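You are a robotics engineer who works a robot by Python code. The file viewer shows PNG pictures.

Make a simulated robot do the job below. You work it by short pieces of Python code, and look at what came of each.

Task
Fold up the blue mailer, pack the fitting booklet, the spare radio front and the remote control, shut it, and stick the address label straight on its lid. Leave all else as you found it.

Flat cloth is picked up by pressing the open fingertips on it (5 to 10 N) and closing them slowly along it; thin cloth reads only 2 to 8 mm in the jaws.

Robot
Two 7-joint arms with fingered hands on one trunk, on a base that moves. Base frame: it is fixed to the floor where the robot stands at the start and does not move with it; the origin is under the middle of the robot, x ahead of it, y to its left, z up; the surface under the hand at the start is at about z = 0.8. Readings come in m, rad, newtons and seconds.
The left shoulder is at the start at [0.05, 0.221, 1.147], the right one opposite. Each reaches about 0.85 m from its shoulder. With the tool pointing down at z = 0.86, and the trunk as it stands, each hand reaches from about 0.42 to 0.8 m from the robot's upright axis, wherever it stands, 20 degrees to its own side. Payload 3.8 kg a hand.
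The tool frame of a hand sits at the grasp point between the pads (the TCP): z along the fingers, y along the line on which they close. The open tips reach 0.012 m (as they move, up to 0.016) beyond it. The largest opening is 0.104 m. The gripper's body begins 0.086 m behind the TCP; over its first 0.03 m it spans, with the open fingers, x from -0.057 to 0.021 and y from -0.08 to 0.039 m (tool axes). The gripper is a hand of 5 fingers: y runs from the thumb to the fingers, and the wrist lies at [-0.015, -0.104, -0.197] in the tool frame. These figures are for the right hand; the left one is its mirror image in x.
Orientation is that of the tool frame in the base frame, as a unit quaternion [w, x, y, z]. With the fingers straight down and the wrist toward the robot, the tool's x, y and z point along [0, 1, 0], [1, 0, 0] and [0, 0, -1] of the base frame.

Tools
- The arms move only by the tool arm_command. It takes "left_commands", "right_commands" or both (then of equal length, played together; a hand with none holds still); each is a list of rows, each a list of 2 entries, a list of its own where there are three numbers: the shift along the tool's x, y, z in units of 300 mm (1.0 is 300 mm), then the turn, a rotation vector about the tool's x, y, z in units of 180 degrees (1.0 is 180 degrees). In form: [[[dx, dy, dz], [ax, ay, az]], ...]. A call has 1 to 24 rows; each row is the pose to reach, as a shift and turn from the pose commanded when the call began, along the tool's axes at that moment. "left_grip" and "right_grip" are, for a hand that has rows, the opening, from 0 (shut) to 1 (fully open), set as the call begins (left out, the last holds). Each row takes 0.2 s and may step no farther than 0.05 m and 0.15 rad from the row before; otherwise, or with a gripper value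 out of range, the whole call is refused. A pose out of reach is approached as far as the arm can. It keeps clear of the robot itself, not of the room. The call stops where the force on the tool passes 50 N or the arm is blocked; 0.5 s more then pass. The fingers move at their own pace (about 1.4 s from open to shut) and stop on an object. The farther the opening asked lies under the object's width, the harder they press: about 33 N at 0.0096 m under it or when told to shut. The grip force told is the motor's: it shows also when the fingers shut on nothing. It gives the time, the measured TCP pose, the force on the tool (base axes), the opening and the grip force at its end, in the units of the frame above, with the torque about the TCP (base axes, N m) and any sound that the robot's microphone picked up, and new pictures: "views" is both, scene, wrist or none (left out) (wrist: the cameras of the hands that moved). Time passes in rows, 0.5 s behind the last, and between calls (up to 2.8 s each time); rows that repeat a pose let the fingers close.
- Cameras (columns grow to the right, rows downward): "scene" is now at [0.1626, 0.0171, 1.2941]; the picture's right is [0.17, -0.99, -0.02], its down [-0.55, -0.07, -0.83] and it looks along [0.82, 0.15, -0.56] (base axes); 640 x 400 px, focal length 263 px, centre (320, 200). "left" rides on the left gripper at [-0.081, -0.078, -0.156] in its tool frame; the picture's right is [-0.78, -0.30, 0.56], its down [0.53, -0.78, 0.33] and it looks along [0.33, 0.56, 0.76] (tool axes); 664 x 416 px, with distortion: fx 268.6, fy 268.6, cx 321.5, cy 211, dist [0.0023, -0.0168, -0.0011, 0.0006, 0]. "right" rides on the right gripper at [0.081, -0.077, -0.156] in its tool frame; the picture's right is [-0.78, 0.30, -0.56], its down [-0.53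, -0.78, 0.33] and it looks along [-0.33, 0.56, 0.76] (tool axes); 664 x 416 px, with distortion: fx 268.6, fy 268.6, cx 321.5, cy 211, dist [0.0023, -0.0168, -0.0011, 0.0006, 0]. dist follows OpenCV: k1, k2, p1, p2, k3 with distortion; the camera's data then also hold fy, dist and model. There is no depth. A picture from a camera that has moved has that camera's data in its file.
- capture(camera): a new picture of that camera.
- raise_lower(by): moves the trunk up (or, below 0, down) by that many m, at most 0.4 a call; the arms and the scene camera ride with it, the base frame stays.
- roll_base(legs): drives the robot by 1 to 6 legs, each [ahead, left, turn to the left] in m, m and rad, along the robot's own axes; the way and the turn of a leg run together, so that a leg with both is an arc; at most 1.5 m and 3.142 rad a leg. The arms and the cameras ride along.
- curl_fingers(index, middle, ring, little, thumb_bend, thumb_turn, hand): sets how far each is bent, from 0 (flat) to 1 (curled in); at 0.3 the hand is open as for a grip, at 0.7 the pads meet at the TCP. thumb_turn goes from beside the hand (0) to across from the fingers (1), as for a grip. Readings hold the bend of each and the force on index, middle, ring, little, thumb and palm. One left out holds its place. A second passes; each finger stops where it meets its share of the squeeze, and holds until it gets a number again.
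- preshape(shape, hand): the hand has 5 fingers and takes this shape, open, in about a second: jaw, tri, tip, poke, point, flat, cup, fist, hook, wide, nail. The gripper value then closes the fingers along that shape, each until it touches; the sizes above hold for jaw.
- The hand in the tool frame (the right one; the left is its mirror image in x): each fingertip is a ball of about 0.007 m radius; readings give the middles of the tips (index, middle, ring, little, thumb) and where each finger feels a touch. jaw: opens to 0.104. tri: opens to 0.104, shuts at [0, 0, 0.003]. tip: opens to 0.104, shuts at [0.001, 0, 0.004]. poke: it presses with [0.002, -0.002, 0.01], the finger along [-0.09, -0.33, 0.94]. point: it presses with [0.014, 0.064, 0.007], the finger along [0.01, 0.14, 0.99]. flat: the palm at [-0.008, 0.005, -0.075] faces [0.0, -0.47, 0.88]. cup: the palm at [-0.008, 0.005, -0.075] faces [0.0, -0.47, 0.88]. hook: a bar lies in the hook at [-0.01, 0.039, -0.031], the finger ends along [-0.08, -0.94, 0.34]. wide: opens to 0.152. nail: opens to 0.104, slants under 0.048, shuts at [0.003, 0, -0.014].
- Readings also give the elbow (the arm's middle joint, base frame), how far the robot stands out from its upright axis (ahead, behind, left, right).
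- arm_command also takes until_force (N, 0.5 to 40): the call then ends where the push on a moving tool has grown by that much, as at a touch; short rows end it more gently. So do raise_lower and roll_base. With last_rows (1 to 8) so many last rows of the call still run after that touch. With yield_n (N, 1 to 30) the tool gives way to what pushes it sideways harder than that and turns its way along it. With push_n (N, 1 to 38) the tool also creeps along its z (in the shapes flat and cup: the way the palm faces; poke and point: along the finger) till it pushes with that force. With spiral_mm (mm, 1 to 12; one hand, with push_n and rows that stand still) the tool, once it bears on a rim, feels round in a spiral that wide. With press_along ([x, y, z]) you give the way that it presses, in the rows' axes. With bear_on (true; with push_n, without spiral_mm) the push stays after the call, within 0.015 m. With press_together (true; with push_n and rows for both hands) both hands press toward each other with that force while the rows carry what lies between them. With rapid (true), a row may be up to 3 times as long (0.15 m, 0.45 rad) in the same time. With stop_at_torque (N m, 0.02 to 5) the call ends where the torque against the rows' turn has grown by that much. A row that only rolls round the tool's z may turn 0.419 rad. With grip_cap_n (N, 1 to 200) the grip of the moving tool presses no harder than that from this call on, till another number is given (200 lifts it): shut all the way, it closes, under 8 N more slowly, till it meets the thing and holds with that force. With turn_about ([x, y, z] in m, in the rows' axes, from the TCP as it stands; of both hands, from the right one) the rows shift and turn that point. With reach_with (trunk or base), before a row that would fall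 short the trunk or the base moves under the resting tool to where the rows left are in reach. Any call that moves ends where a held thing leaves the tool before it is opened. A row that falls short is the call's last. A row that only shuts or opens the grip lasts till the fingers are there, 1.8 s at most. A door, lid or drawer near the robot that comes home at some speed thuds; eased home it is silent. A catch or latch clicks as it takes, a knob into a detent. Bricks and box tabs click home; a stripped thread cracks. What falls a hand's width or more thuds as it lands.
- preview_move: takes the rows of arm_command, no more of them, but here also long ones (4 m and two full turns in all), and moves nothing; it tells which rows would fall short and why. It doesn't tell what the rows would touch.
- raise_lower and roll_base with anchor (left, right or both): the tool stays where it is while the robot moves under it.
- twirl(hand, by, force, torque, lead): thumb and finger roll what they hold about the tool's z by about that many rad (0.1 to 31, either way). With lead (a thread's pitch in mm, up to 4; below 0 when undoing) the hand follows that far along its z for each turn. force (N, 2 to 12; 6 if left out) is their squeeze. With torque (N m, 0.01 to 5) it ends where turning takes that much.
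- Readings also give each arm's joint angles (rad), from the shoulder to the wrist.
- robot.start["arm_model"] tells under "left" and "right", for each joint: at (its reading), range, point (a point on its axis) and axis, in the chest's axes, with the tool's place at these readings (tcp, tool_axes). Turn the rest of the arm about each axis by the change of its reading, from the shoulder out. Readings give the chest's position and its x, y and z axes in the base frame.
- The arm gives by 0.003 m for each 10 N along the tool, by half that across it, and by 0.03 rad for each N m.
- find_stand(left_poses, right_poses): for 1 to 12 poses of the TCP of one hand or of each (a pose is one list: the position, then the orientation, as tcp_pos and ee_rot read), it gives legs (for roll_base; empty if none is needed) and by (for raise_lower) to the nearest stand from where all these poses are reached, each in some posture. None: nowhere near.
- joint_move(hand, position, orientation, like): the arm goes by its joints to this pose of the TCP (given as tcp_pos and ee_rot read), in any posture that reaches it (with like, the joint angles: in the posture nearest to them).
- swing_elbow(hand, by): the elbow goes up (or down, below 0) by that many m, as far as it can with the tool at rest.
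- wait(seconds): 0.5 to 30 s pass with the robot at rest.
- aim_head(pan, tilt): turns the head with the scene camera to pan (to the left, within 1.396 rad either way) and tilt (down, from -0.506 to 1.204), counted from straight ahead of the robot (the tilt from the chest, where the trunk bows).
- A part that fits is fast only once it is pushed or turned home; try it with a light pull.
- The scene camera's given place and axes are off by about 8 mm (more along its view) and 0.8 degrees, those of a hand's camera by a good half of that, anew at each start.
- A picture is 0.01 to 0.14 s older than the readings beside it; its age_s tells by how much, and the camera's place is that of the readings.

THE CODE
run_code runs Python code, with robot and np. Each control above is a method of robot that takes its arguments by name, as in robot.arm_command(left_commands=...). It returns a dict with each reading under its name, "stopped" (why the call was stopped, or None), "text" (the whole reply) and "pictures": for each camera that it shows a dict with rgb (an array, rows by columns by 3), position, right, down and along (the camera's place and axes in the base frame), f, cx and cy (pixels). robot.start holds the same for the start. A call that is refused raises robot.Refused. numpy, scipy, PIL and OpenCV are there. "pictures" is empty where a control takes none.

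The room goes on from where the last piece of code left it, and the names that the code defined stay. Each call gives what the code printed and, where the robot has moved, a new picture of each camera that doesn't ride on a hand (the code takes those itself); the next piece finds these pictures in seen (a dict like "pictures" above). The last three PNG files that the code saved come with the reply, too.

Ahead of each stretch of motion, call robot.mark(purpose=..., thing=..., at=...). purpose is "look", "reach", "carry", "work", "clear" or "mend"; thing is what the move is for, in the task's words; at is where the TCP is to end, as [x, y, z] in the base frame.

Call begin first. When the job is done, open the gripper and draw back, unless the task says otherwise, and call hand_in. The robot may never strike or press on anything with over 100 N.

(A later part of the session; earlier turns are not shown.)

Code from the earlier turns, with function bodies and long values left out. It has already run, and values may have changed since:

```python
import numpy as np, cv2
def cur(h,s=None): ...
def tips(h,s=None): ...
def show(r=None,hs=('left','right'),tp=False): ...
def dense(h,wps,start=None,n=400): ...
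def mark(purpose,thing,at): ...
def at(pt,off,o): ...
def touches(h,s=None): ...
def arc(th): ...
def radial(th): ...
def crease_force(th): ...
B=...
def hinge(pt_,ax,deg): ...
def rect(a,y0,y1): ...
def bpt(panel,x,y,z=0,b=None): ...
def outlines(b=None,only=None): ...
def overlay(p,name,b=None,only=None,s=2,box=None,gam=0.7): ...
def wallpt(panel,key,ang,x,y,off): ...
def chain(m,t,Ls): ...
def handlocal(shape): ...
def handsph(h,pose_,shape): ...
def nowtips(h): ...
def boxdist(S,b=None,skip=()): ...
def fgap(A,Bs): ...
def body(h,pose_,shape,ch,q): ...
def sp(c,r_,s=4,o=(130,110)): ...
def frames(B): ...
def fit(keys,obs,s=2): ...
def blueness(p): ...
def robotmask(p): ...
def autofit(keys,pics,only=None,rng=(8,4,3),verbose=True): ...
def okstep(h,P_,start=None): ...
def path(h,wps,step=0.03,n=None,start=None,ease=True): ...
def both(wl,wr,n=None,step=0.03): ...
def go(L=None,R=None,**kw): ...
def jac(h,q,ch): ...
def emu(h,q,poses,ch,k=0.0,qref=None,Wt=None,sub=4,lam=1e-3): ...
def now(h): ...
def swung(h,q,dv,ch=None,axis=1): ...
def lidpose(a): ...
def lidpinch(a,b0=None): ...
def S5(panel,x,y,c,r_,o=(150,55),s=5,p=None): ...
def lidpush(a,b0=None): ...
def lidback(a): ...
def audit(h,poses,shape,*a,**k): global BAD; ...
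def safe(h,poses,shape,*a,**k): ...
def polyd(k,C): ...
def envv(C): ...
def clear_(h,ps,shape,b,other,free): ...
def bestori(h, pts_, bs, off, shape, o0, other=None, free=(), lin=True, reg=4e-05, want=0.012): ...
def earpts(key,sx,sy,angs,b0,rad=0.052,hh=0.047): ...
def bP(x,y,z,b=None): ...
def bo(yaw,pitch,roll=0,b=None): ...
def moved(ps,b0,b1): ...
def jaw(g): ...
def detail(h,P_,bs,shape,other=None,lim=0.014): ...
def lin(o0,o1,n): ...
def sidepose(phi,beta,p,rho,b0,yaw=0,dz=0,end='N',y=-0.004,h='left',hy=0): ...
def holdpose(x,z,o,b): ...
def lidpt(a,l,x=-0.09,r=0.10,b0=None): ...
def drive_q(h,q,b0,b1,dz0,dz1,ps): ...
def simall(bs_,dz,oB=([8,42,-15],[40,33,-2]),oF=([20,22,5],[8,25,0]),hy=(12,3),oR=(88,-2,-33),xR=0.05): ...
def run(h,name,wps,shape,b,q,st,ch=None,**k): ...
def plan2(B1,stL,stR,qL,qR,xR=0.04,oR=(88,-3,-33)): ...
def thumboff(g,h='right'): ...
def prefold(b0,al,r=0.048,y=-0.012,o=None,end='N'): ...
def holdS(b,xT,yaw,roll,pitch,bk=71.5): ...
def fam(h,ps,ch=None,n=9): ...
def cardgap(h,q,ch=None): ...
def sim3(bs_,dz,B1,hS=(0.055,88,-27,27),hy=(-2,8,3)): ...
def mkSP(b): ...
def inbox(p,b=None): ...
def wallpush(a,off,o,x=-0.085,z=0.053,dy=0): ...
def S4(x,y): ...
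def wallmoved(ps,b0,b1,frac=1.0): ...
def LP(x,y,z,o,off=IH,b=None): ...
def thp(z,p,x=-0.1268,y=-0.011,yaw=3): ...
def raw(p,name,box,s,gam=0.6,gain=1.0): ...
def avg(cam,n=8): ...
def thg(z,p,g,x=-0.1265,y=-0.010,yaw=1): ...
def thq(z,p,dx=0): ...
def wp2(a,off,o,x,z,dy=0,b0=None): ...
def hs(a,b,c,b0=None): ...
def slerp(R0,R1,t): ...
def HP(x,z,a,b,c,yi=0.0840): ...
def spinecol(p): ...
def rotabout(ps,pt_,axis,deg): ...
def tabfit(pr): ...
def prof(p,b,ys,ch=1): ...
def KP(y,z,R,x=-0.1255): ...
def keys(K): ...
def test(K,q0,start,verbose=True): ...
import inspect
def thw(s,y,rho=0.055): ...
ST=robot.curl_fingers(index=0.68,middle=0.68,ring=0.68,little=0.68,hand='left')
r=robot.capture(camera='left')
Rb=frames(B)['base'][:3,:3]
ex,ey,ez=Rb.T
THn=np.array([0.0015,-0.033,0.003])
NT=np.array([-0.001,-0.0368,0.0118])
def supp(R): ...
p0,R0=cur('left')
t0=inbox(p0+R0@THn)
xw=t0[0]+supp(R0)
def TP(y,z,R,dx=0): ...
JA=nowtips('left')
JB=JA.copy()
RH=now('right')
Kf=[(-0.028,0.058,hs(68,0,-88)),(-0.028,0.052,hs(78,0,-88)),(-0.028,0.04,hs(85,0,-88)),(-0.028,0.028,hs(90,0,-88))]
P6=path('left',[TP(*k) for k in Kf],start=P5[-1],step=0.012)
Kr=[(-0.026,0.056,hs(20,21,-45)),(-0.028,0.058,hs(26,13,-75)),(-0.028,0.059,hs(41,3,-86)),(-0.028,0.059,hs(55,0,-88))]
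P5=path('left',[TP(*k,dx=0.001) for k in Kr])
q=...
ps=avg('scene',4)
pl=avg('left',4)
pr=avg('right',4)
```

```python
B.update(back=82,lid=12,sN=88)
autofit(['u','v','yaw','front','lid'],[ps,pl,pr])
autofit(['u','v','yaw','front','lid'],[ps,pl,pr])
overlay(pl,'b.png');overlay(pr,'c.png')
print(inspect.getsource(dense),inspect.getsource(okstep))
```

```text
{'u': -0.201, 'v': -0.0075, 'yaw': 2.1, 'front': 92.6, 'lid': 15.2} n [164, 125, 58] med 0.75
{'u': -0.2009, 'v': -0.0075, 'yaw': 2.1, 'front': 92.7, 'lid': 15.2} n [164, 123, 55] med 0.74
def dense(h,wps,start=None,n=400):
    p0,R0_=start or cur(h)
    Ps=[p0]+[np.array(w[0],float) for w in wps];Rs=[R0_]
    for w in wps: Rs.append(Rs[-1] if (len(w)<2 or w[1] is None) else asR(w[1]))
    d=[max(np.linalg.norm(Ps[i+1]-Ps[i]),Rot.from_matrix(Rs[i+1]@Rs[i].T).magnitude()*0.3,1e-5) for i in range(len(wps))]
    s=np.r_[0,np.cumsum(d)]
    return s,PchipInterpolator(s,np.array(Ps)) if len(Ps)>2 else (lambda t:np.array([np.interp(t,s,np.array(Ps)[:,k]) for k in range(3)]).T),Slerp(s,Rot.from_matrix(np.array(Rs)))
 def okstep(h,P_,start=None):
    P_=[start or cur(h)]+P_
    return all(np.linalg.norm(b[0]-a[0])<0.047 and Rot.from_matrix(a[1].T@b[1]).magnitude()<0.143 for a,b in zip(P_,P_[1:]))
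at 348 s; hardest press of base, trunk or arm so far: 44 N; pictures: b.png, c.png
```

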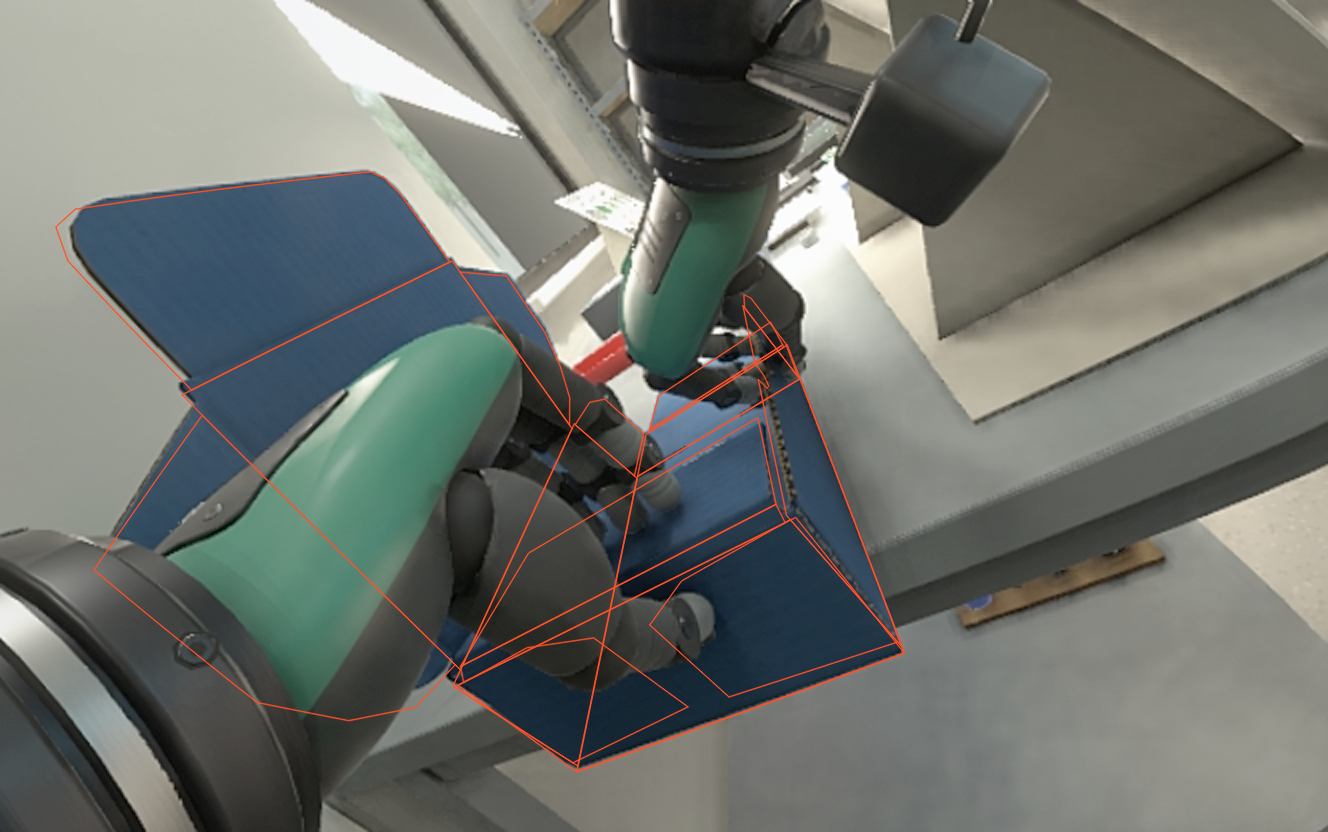

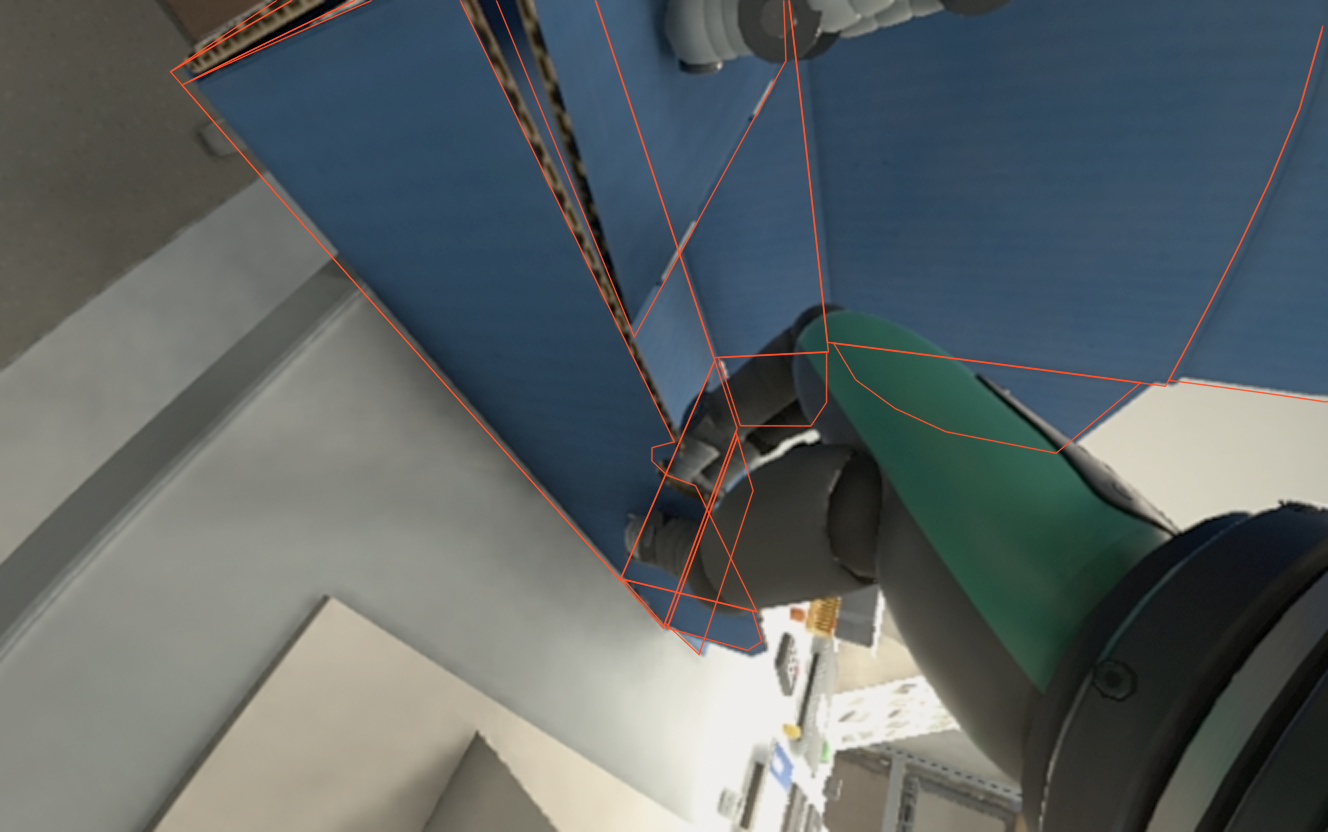

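```python
B.update(u=-0.2013,v=-0.006,yaw=2.2,front=90.2,back=84,lid=12)
autofit(['u','v','yaw','front','lid'],[ps,pr])
overlay(pr,'c.png');overlay(ps,'a.png',s=5,box=(230,30,430,230))
raw(pl,'b.png',(190,180,470,400),4,0.55)
```

```text
{'u': -0.2017, 'v': -0.0052, 'yaw': 2.2, 'front': 91.0, 'lid': 12.8} n [168, 89] med 0.65
at 348 s; hardest press of base, trunk or arm so far: 44 N; pictures: c.png, a.png, b.png
```

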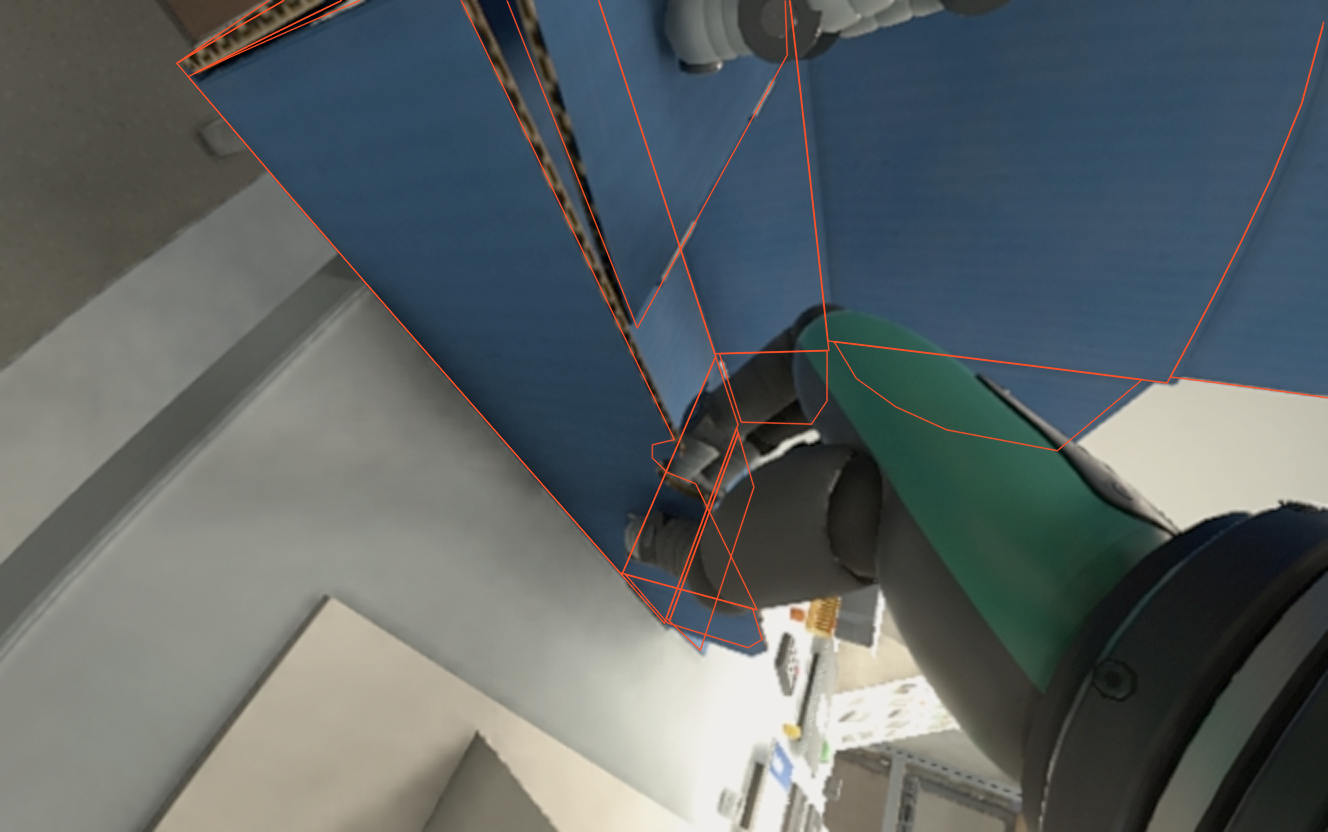

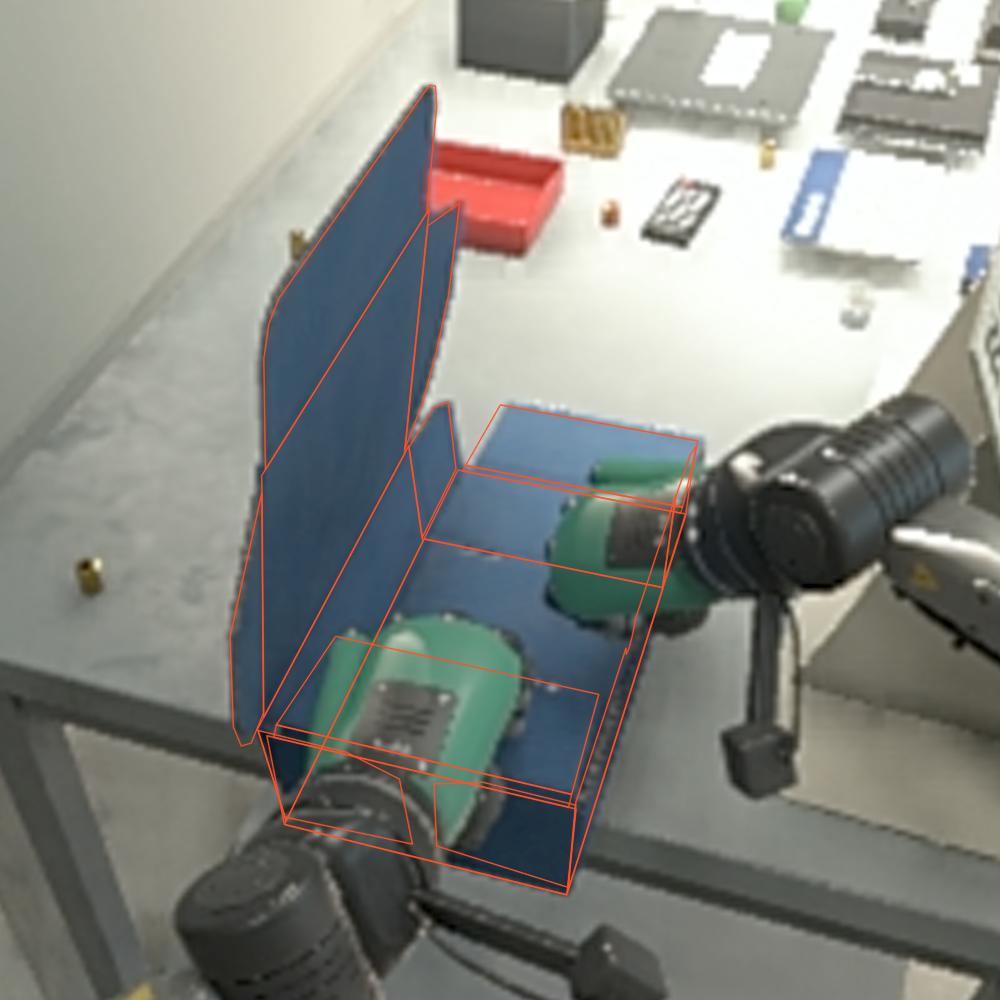

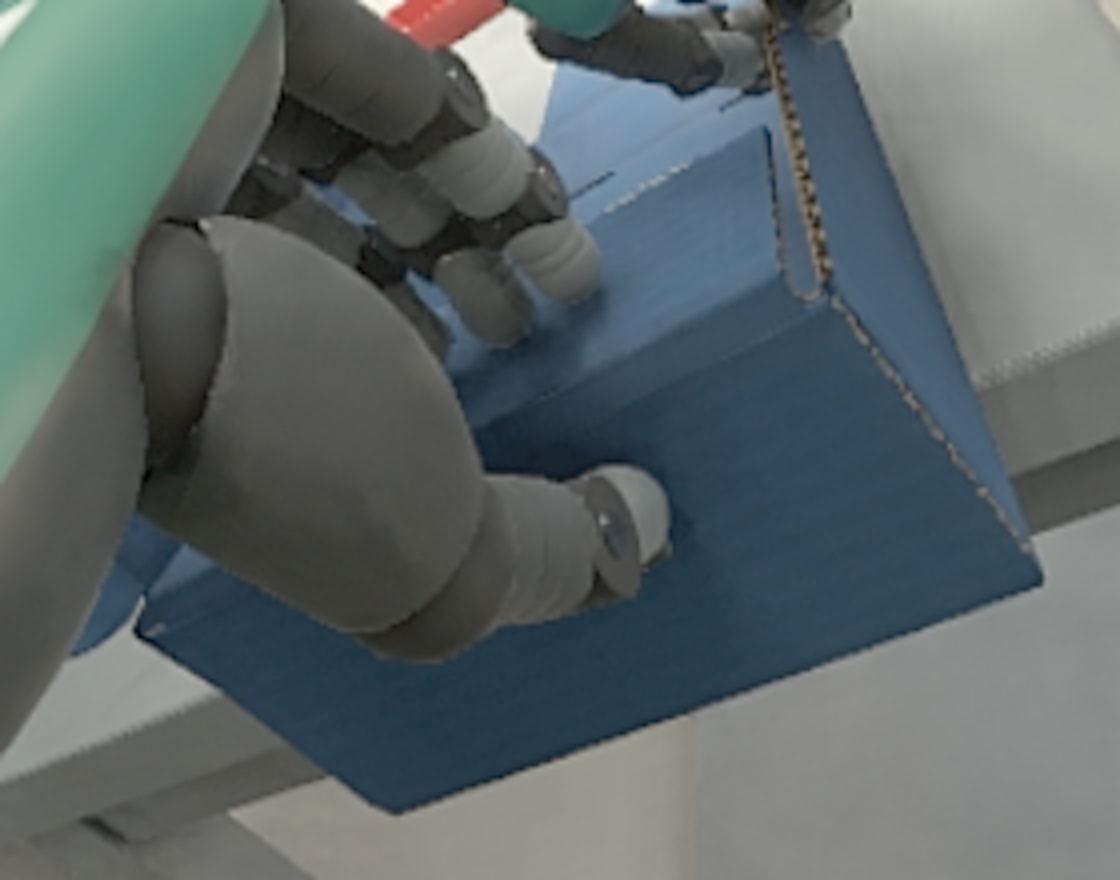

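```python
Rb=frames(B)['base'][:3,:3];ex,ey,ez=Rb.T
THn=np.array(ST['left_fingertips'][4]);JB=nowtips('left')
p0,R0=cur('left');t0=inbox(p0+R0@THn);print(t0)
def FP(z,R,dx=0.005): return at(bP(t0[0]+dx,t0[1],z),THn,R)
P6=[FP(t0[2],R0,0.004)]
P6+=path('left',[FP(0.059,hs(68,0,-88)),FP(0.052,hs(78,0,-88)),FP(0.04,hs(84,0,-88),0.006),FP(0.027,hs(87,0,-88),0.006)],start=P6[0],step=0.02)
S,q=audit('left',P6,JB,bs=B,lim=0.012,other=now('right'),skip=('thumbtip','s2N'));print(len(P6))
print([inbox(P6[-1][0]+P6[-1][1]@np.array(t)).round(3) for t in ST['left_fingertips']])
assert not BAD
pR,RR=cur('right')
mark('work','blue mailer',P6[-1][0])
go(L=P6,R=[(pR-0.002*ey-0.001*ez,RR)],until_force=16)
show(tp=True);print(np.round([inbox(t) for t in tips('left')],4))
ps=avg('scene',4); pl=avg('left',4); pr=avg('right',4)
raw(pl,'b.png',(190,150,470,400),4,0.55);raw(pr,'c.png',(60,0,460,260),3,0.6)
```

```text
[-0.12762023 -0.02912748  0.05927413]
left err 0.000 {'sN': (0.004, 'thumb', 9), 's1N': (0.004, 'thenar', 10), 'other': (0.014, 'mcp', 'palm', 10)} min|j6| 0.88 limit j4 0.64 q [ 0.78  0.32 -1.05  1.58  0.29 -1.17  0.78]
11
[array([-0.077, -0.034,  0.028]), array([-0.077, -0.016,  0.028]), array([-0.077, -0.001,  0.032]), array([-0.063,  0.021,  0.042]), array([-0.122, -0.029,  0.027])]
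t 348.9 stopped: stopped in row 3 (left hand): the held thing left the tool; the commanded pose is now the measured one []
  left [-0.2962 -0.037   0.082 ] [ 4.  34.7 -1.3] F [-1.3  0.3  0.8] gap 0.0309 ff [0.1, 0.1, 0.0, 0.0, 1.5, 0.0] elb [-0.76  0.17  0.17] [('left_touch', [None, None, None, None, [0.0001, -0.0295, 0.0071]])]
  right [-0.1604 -0.0772  0.0456] [ 95.3  -6.9 -35. ] F [-0.7  0.3  3.5] gap 0.0 ff [20.3, 9.4, 4.1, 0.0, 33.5, 0.0] elb [-0.46 -0.43  0.24] [('right_touch', [[0.0065, -0.0004, 0.0041], [-0.012, -0.0011, 0.003], [-0.028, -0.003, 0.0025], None, [-0.0015, -0.0053, 0.002]])]
Traceback (most recent call last):
  File "code220", line 12, in <module>
    go(L=P6,R=[(pR-0.002*ey-0.001*ez,RR)],until_force=16)
    ~~^^^^^^^^^^^^^^^^^^^^^^^^^^^^^^^^^^^^^^^^^^^^^^^^^^^
  File "code61", line 6, in go
    if r['stopped'] and not ('until_force' in kw and 'as much as was asked' in r['stopped']): show();raise RuntimeError(r['stopped'])
                                                                                                     ^^^^^^^^^^^^^^^^^^^^^^^^^^^^^^^^
RuntimeError: stopped in row 3 (left hand): the held thing left the tool; the commanded pose is now the measured one
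at 349 s; hardest press of base, trunk or arm so far: 44 N; pictures: scene
```

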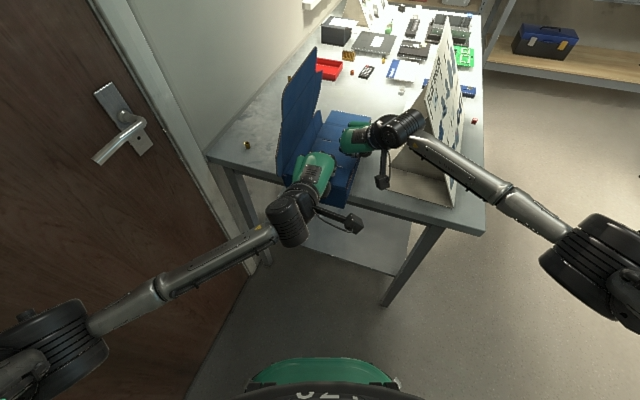

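```python
ps=avg('scene',4); pr=avg('right',4)
autofit(['u','v','yaw','front','lid'],[ps,pr])
THn=np.array(ST['left_fingertips'][4]);JB=nowtips('left')
p0,R0=cur('left');t0=inbox(p0+R0@THn);print(t0)
P6=path('left',[FP(0.059,hs(68,0,-88),0.003),FP(0.052,hs(78,0,-88),0.003),FP(0.04,hs(84,0,-88),0.0035),FP(0.027,hs(87,0,-88),0.0035)],step=0.02)
pR,RR=cur('right')
mark('work','blue mailer',P6[-1][0])
go(L=P6,R=[(pR-0.002*ey-0.007*ez,RR)],until_force=18)
show(tp=True);print(np.round([inbox(t) for t in tips('left')],4))
ps=avg('scene',4); pl=avg('left',4); pr=avg('right',4)
raw(pl,'b.png',(190,150,470,400),4,0.55);raw(pr,'c.png',(60,0,460,260),3,0.6)
```

```text
{'u': -0.2014, 'v': -0.0053, 'yaw': 2.2, 'front': 90.7, 'lid': 12.7} n [156, 88] med 0.52
[-0.12427661 -0.02933308  0.05718863]
t 352.1 stopped: None []
  left [-0.2845 -0.0371  0.0417] [4.  3.5 0. ] F [ 1.6  0.6 13.3] gap 0.0361 ff [0.0, 11.6, 0.0, 0.0, 5.1, 0.1] elb [-0.68  0.15  0.21] [('left_touch', [None, [0.0146, 0.0069, 0.0115], None, None, [0.0005, -0.0354, 0.0028]])]
   tips [[-0.2736, -0.0425, 0.0367], [-0.2755, -0.0261, 0.0374], [-0.2749, -0.0096, 0.0426], [-0.2621, 0.013, 0.052], [-0.3256, -0.04, 0.0366]] bend [0.67, 0.67, 0.68, 0.53, 0.52, 1.0]
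  right [-0.1602 -0.0769  0.0449] [ 95.1  -6.7 -35.4] F [-0.1 -0.3 12.6] gap 0.0 ff [20.9, 9.3, 4.1, 0.0, 33.9, 0.0] elb [-0.45 -0.43  0.24] [('right_touch', [[0.0051, -0.0009, 0.0045], [-0.0117, -0.0015, 0.0032], [-0.0285, -0.0043, 0.0024], None, [-0.0034, -0.0057, 0.002]])]
   tips [[-0.1627, -0.0744, 0.0392], [-0.1486, -0.0741, 0.0492], [-0.1368, -0.0736, 0.0603], [-0.1327, -0.0713, 0.0796], [-0.1563, -0.0861, 0.0452]] bend [0.71, 0.71, 0.71, 0.72, 0.69, 1.0]
[[-0.0736 -0.0344  0.0352]
 [-0.0749 -0.0179  0.0359]
 [-0.0736 -0.0015  0.0411]
 [-0.0599  0.0206  0.0505]
 [-0.1255 -0.0299  0.0351]]
at 352 s; hardest press of base, trunk or arm so far: 44 N; pictures: scene, b.png, c.png
```

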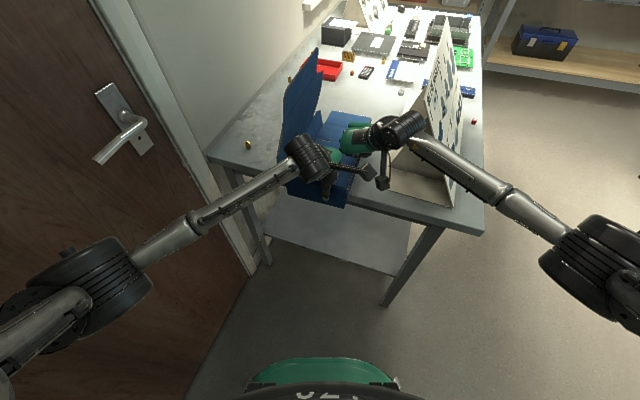

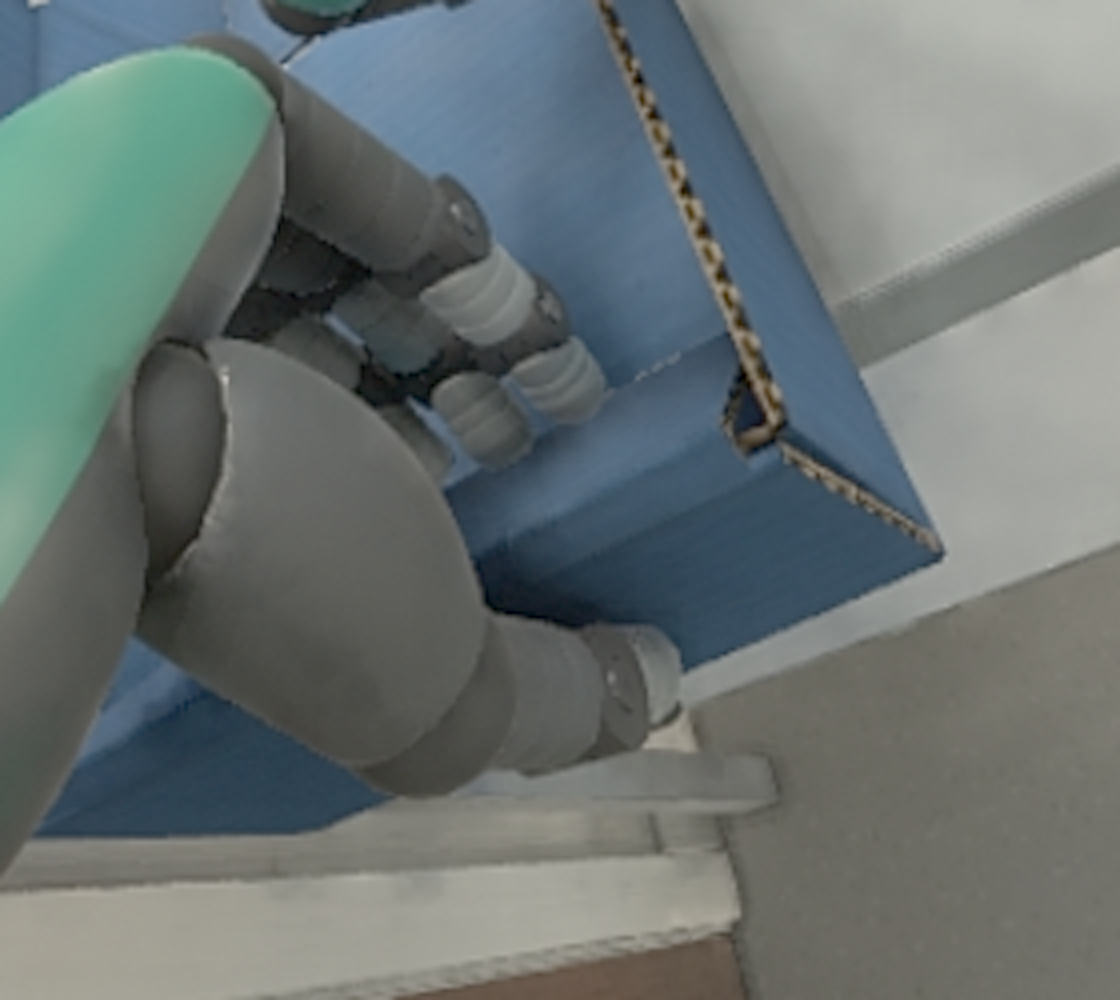

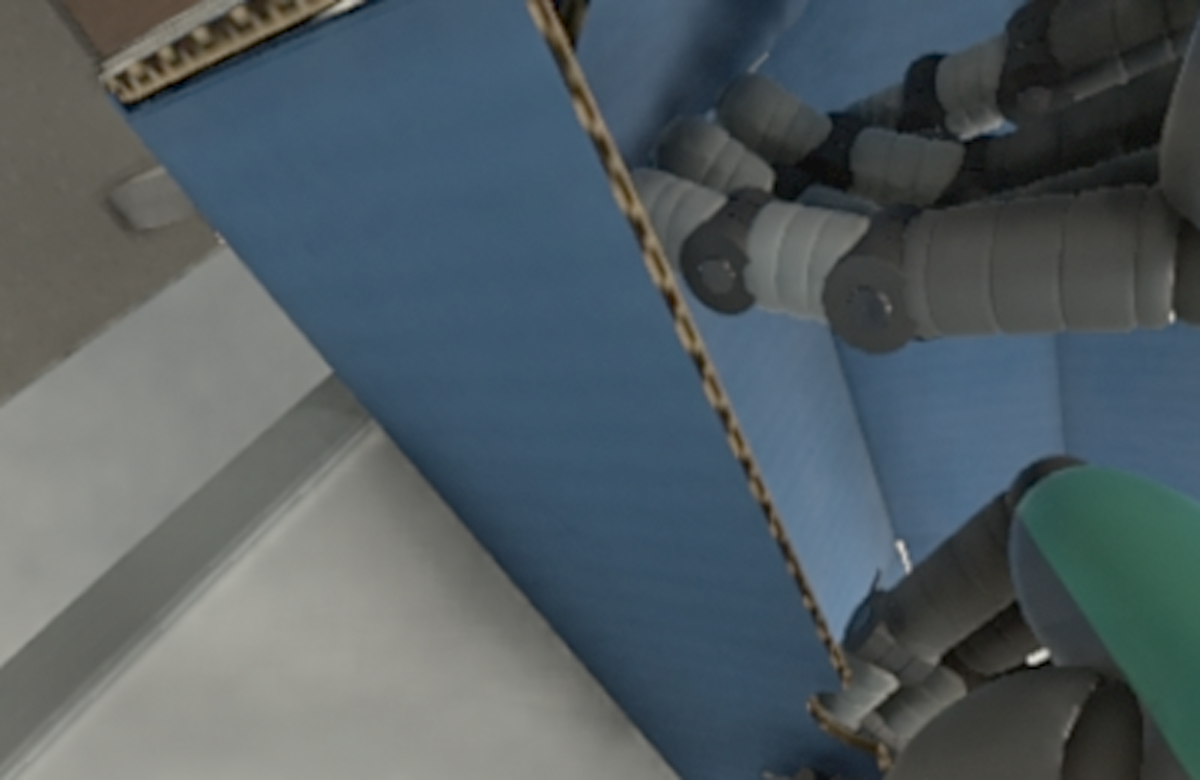

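```python
pl=avg('left',16); pr=avg('right',8)
B.update(sN=90,s1N=73,s2N=73)
raw(pl,'a.png',(355,225,435,295),14,0.5)
overlay(pl,'b.png',s=14,box=(355,225,435,295),gam=0.5)
autofit(['u','v','yaw','front','lid'],[ps,pr])
overlay(pr,'c.png')
```

```text
{'u': -0.2008, 'v': -0.007, 'yaw': 2.2, 'front': 89.4, 'lid': 13.1} n [135, 74] med 0.49
at 352 s; hardest press of base, trunk or arm so far: 44 N; pictures: a.png, b.png, c.png
```

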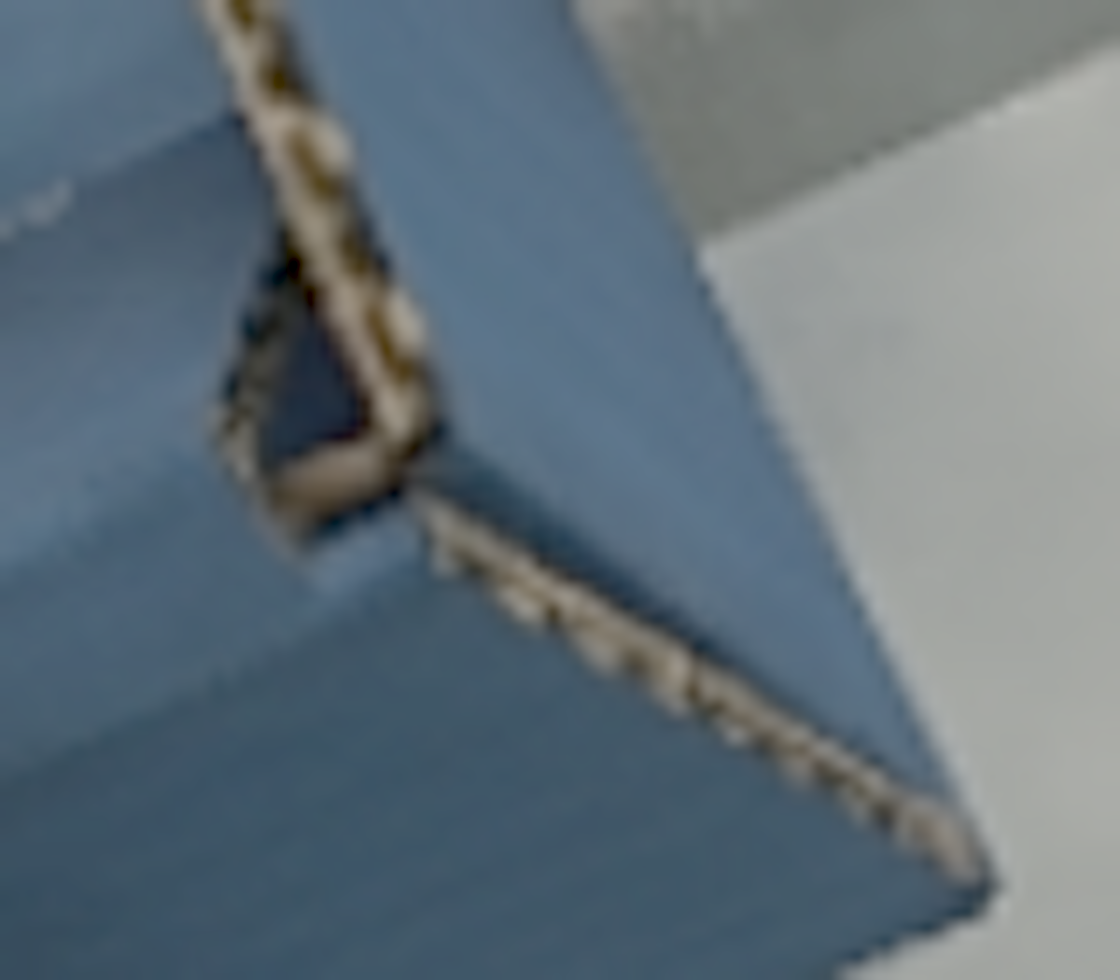

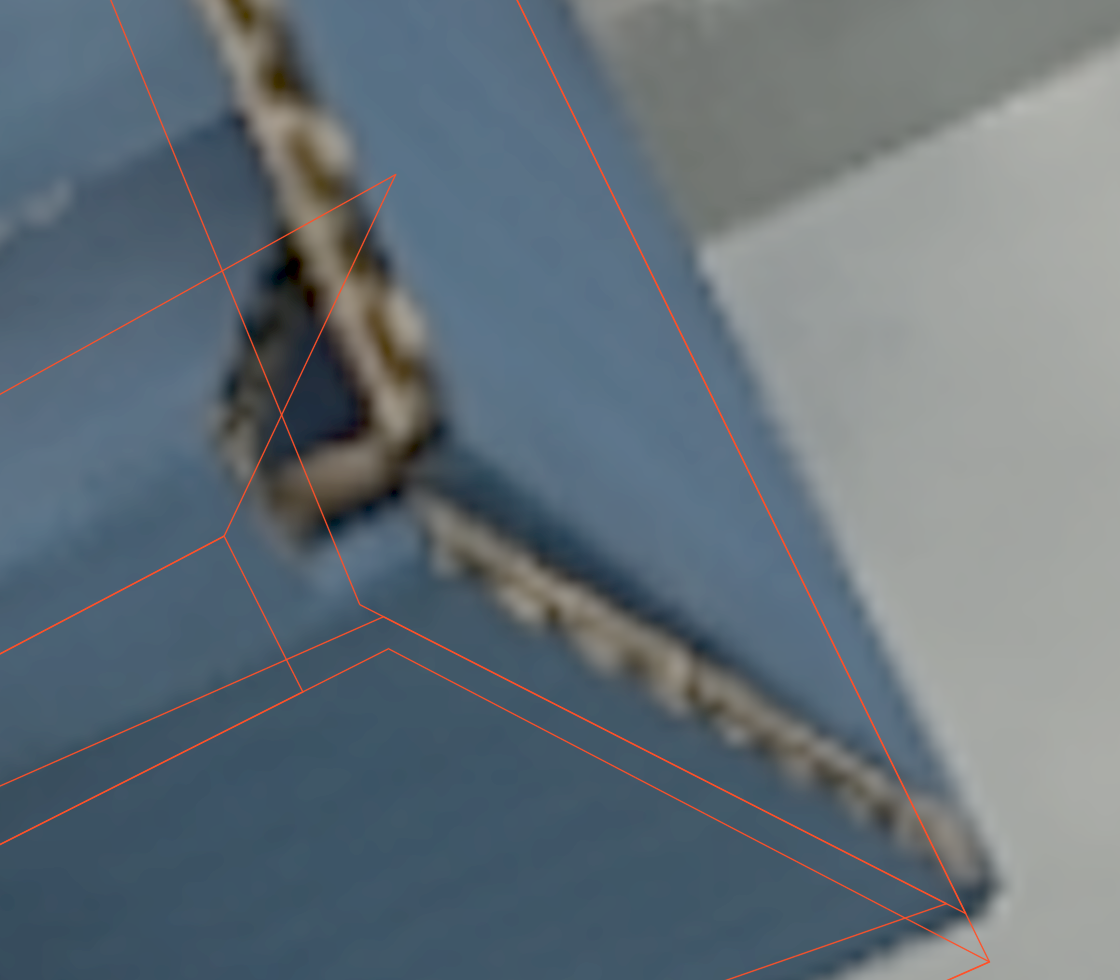

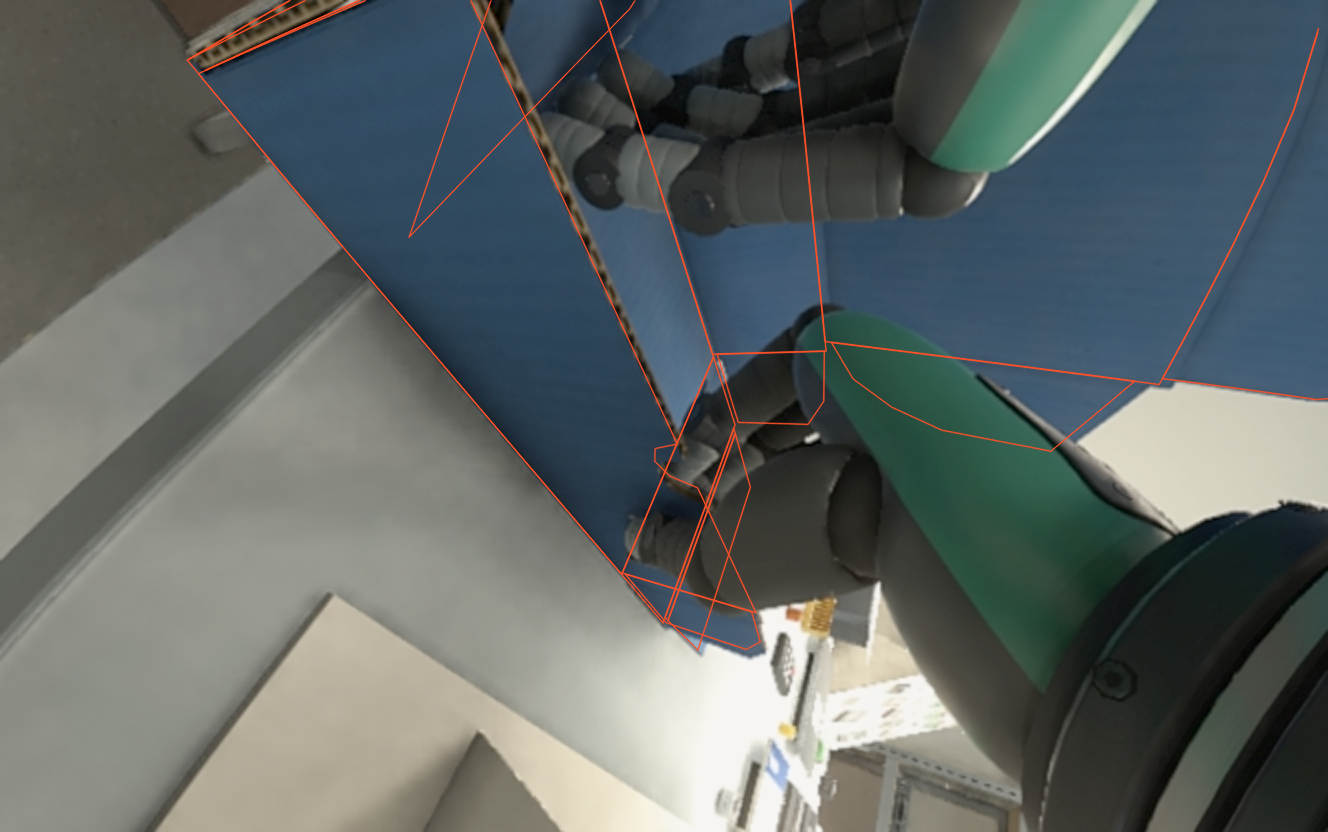

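```python
raw(pr,'a.png',(230,0,400,110),7,0.5)
raw(pl,'b.png',(130,120,430,400),4,0.5)
ps=avg('scene',12);raw(ps,'c.png',(270,140,370,220),11,0.5)
```

```text
at 352 s; hardest press of base, trunk or arm so far: 44 N; pictures: a.png, b.png, c.png
```

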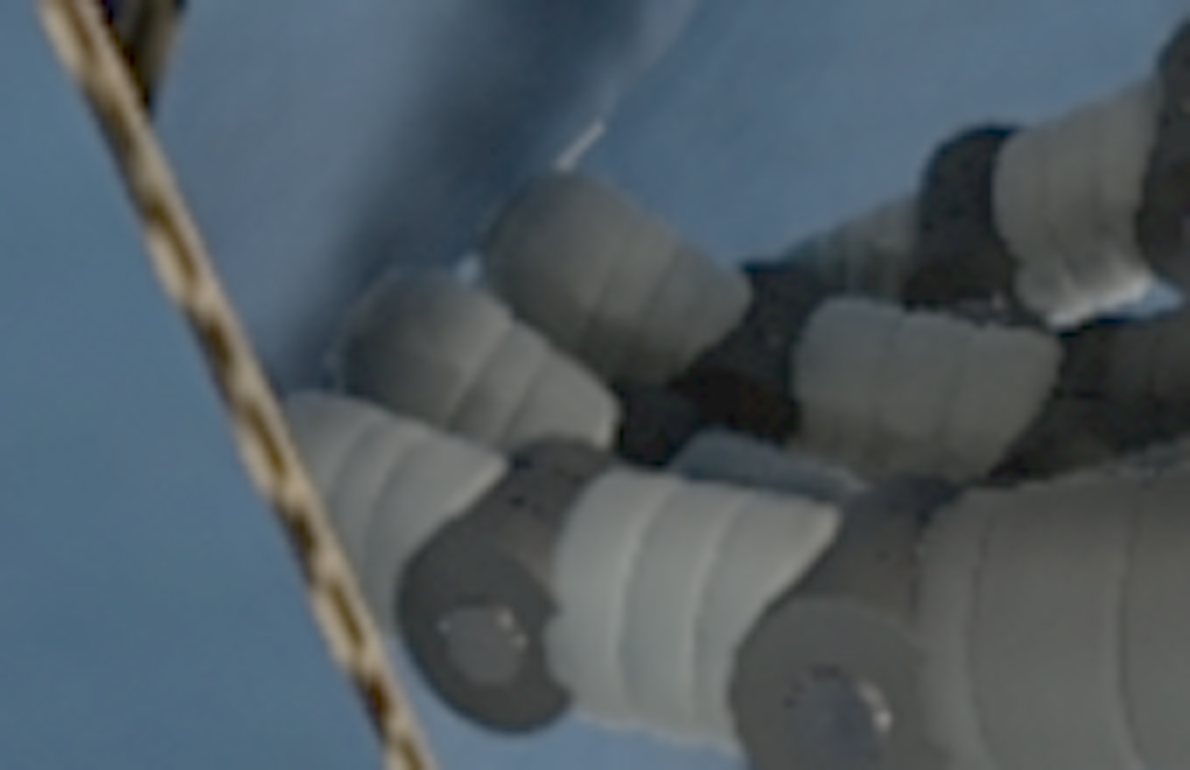

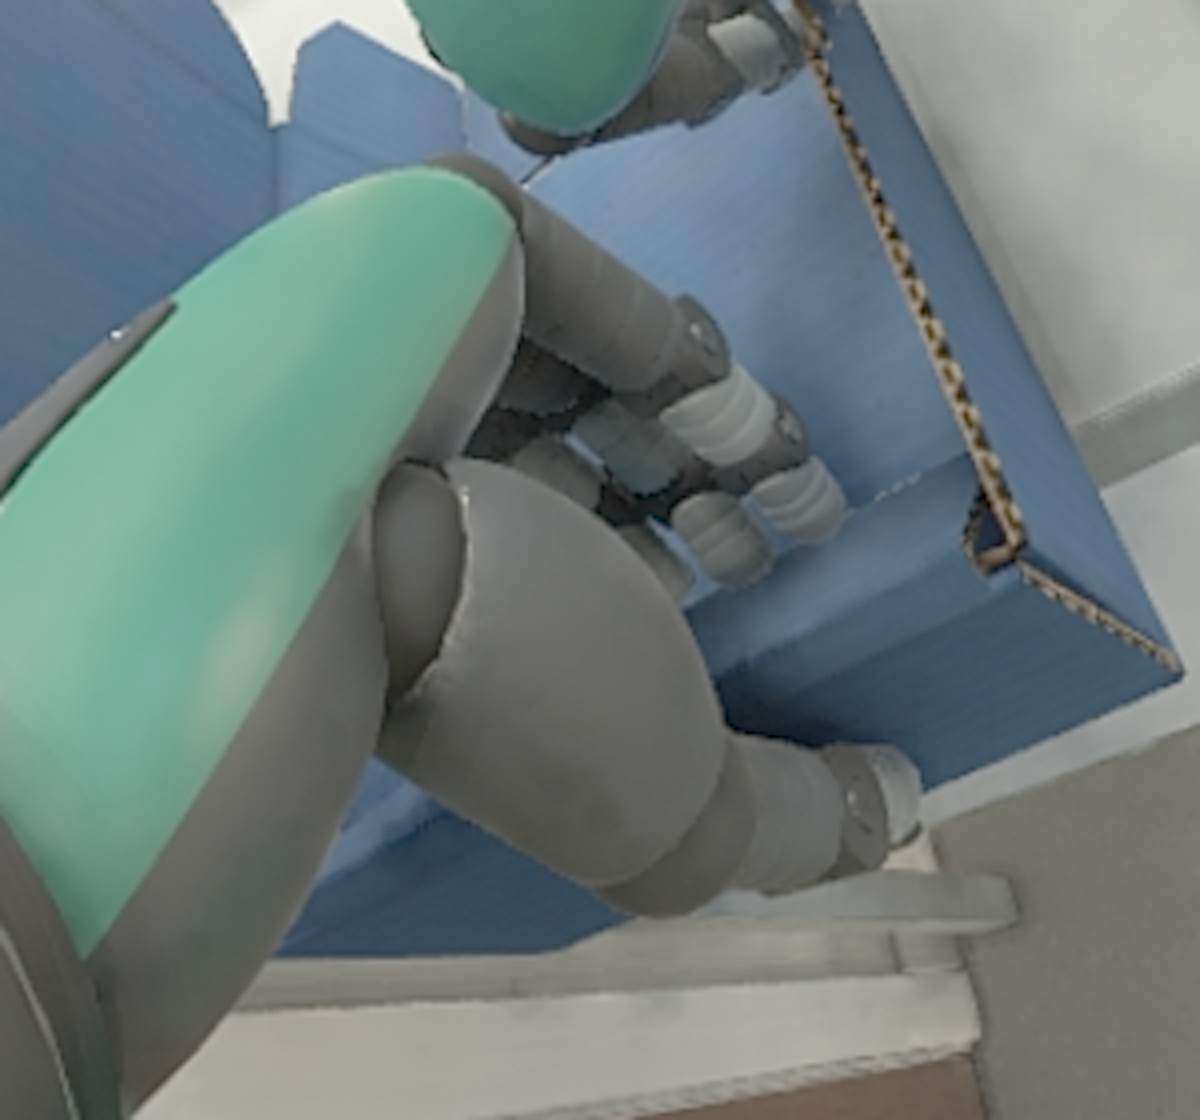

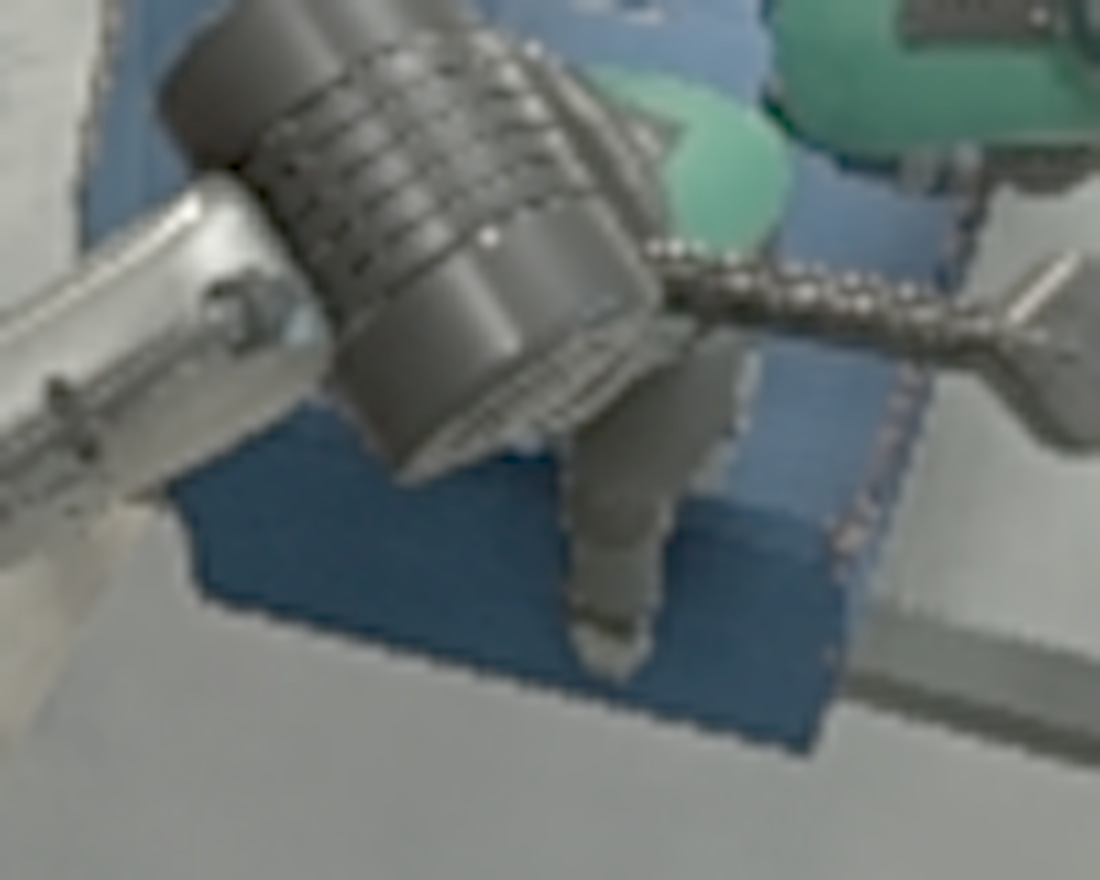

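```python
overlay(pl,'a.png',s=12,box=(175,105,275,185),gam=0.6)
ps=avg('scene',12)
overlay(ps,'b.png',s=16,box=(295,95,355,150),gam=0.6)
```

```text
at 352 s; hardest press of base, trunk or arm so far: 44 N; pictures: a.png, b.png
```

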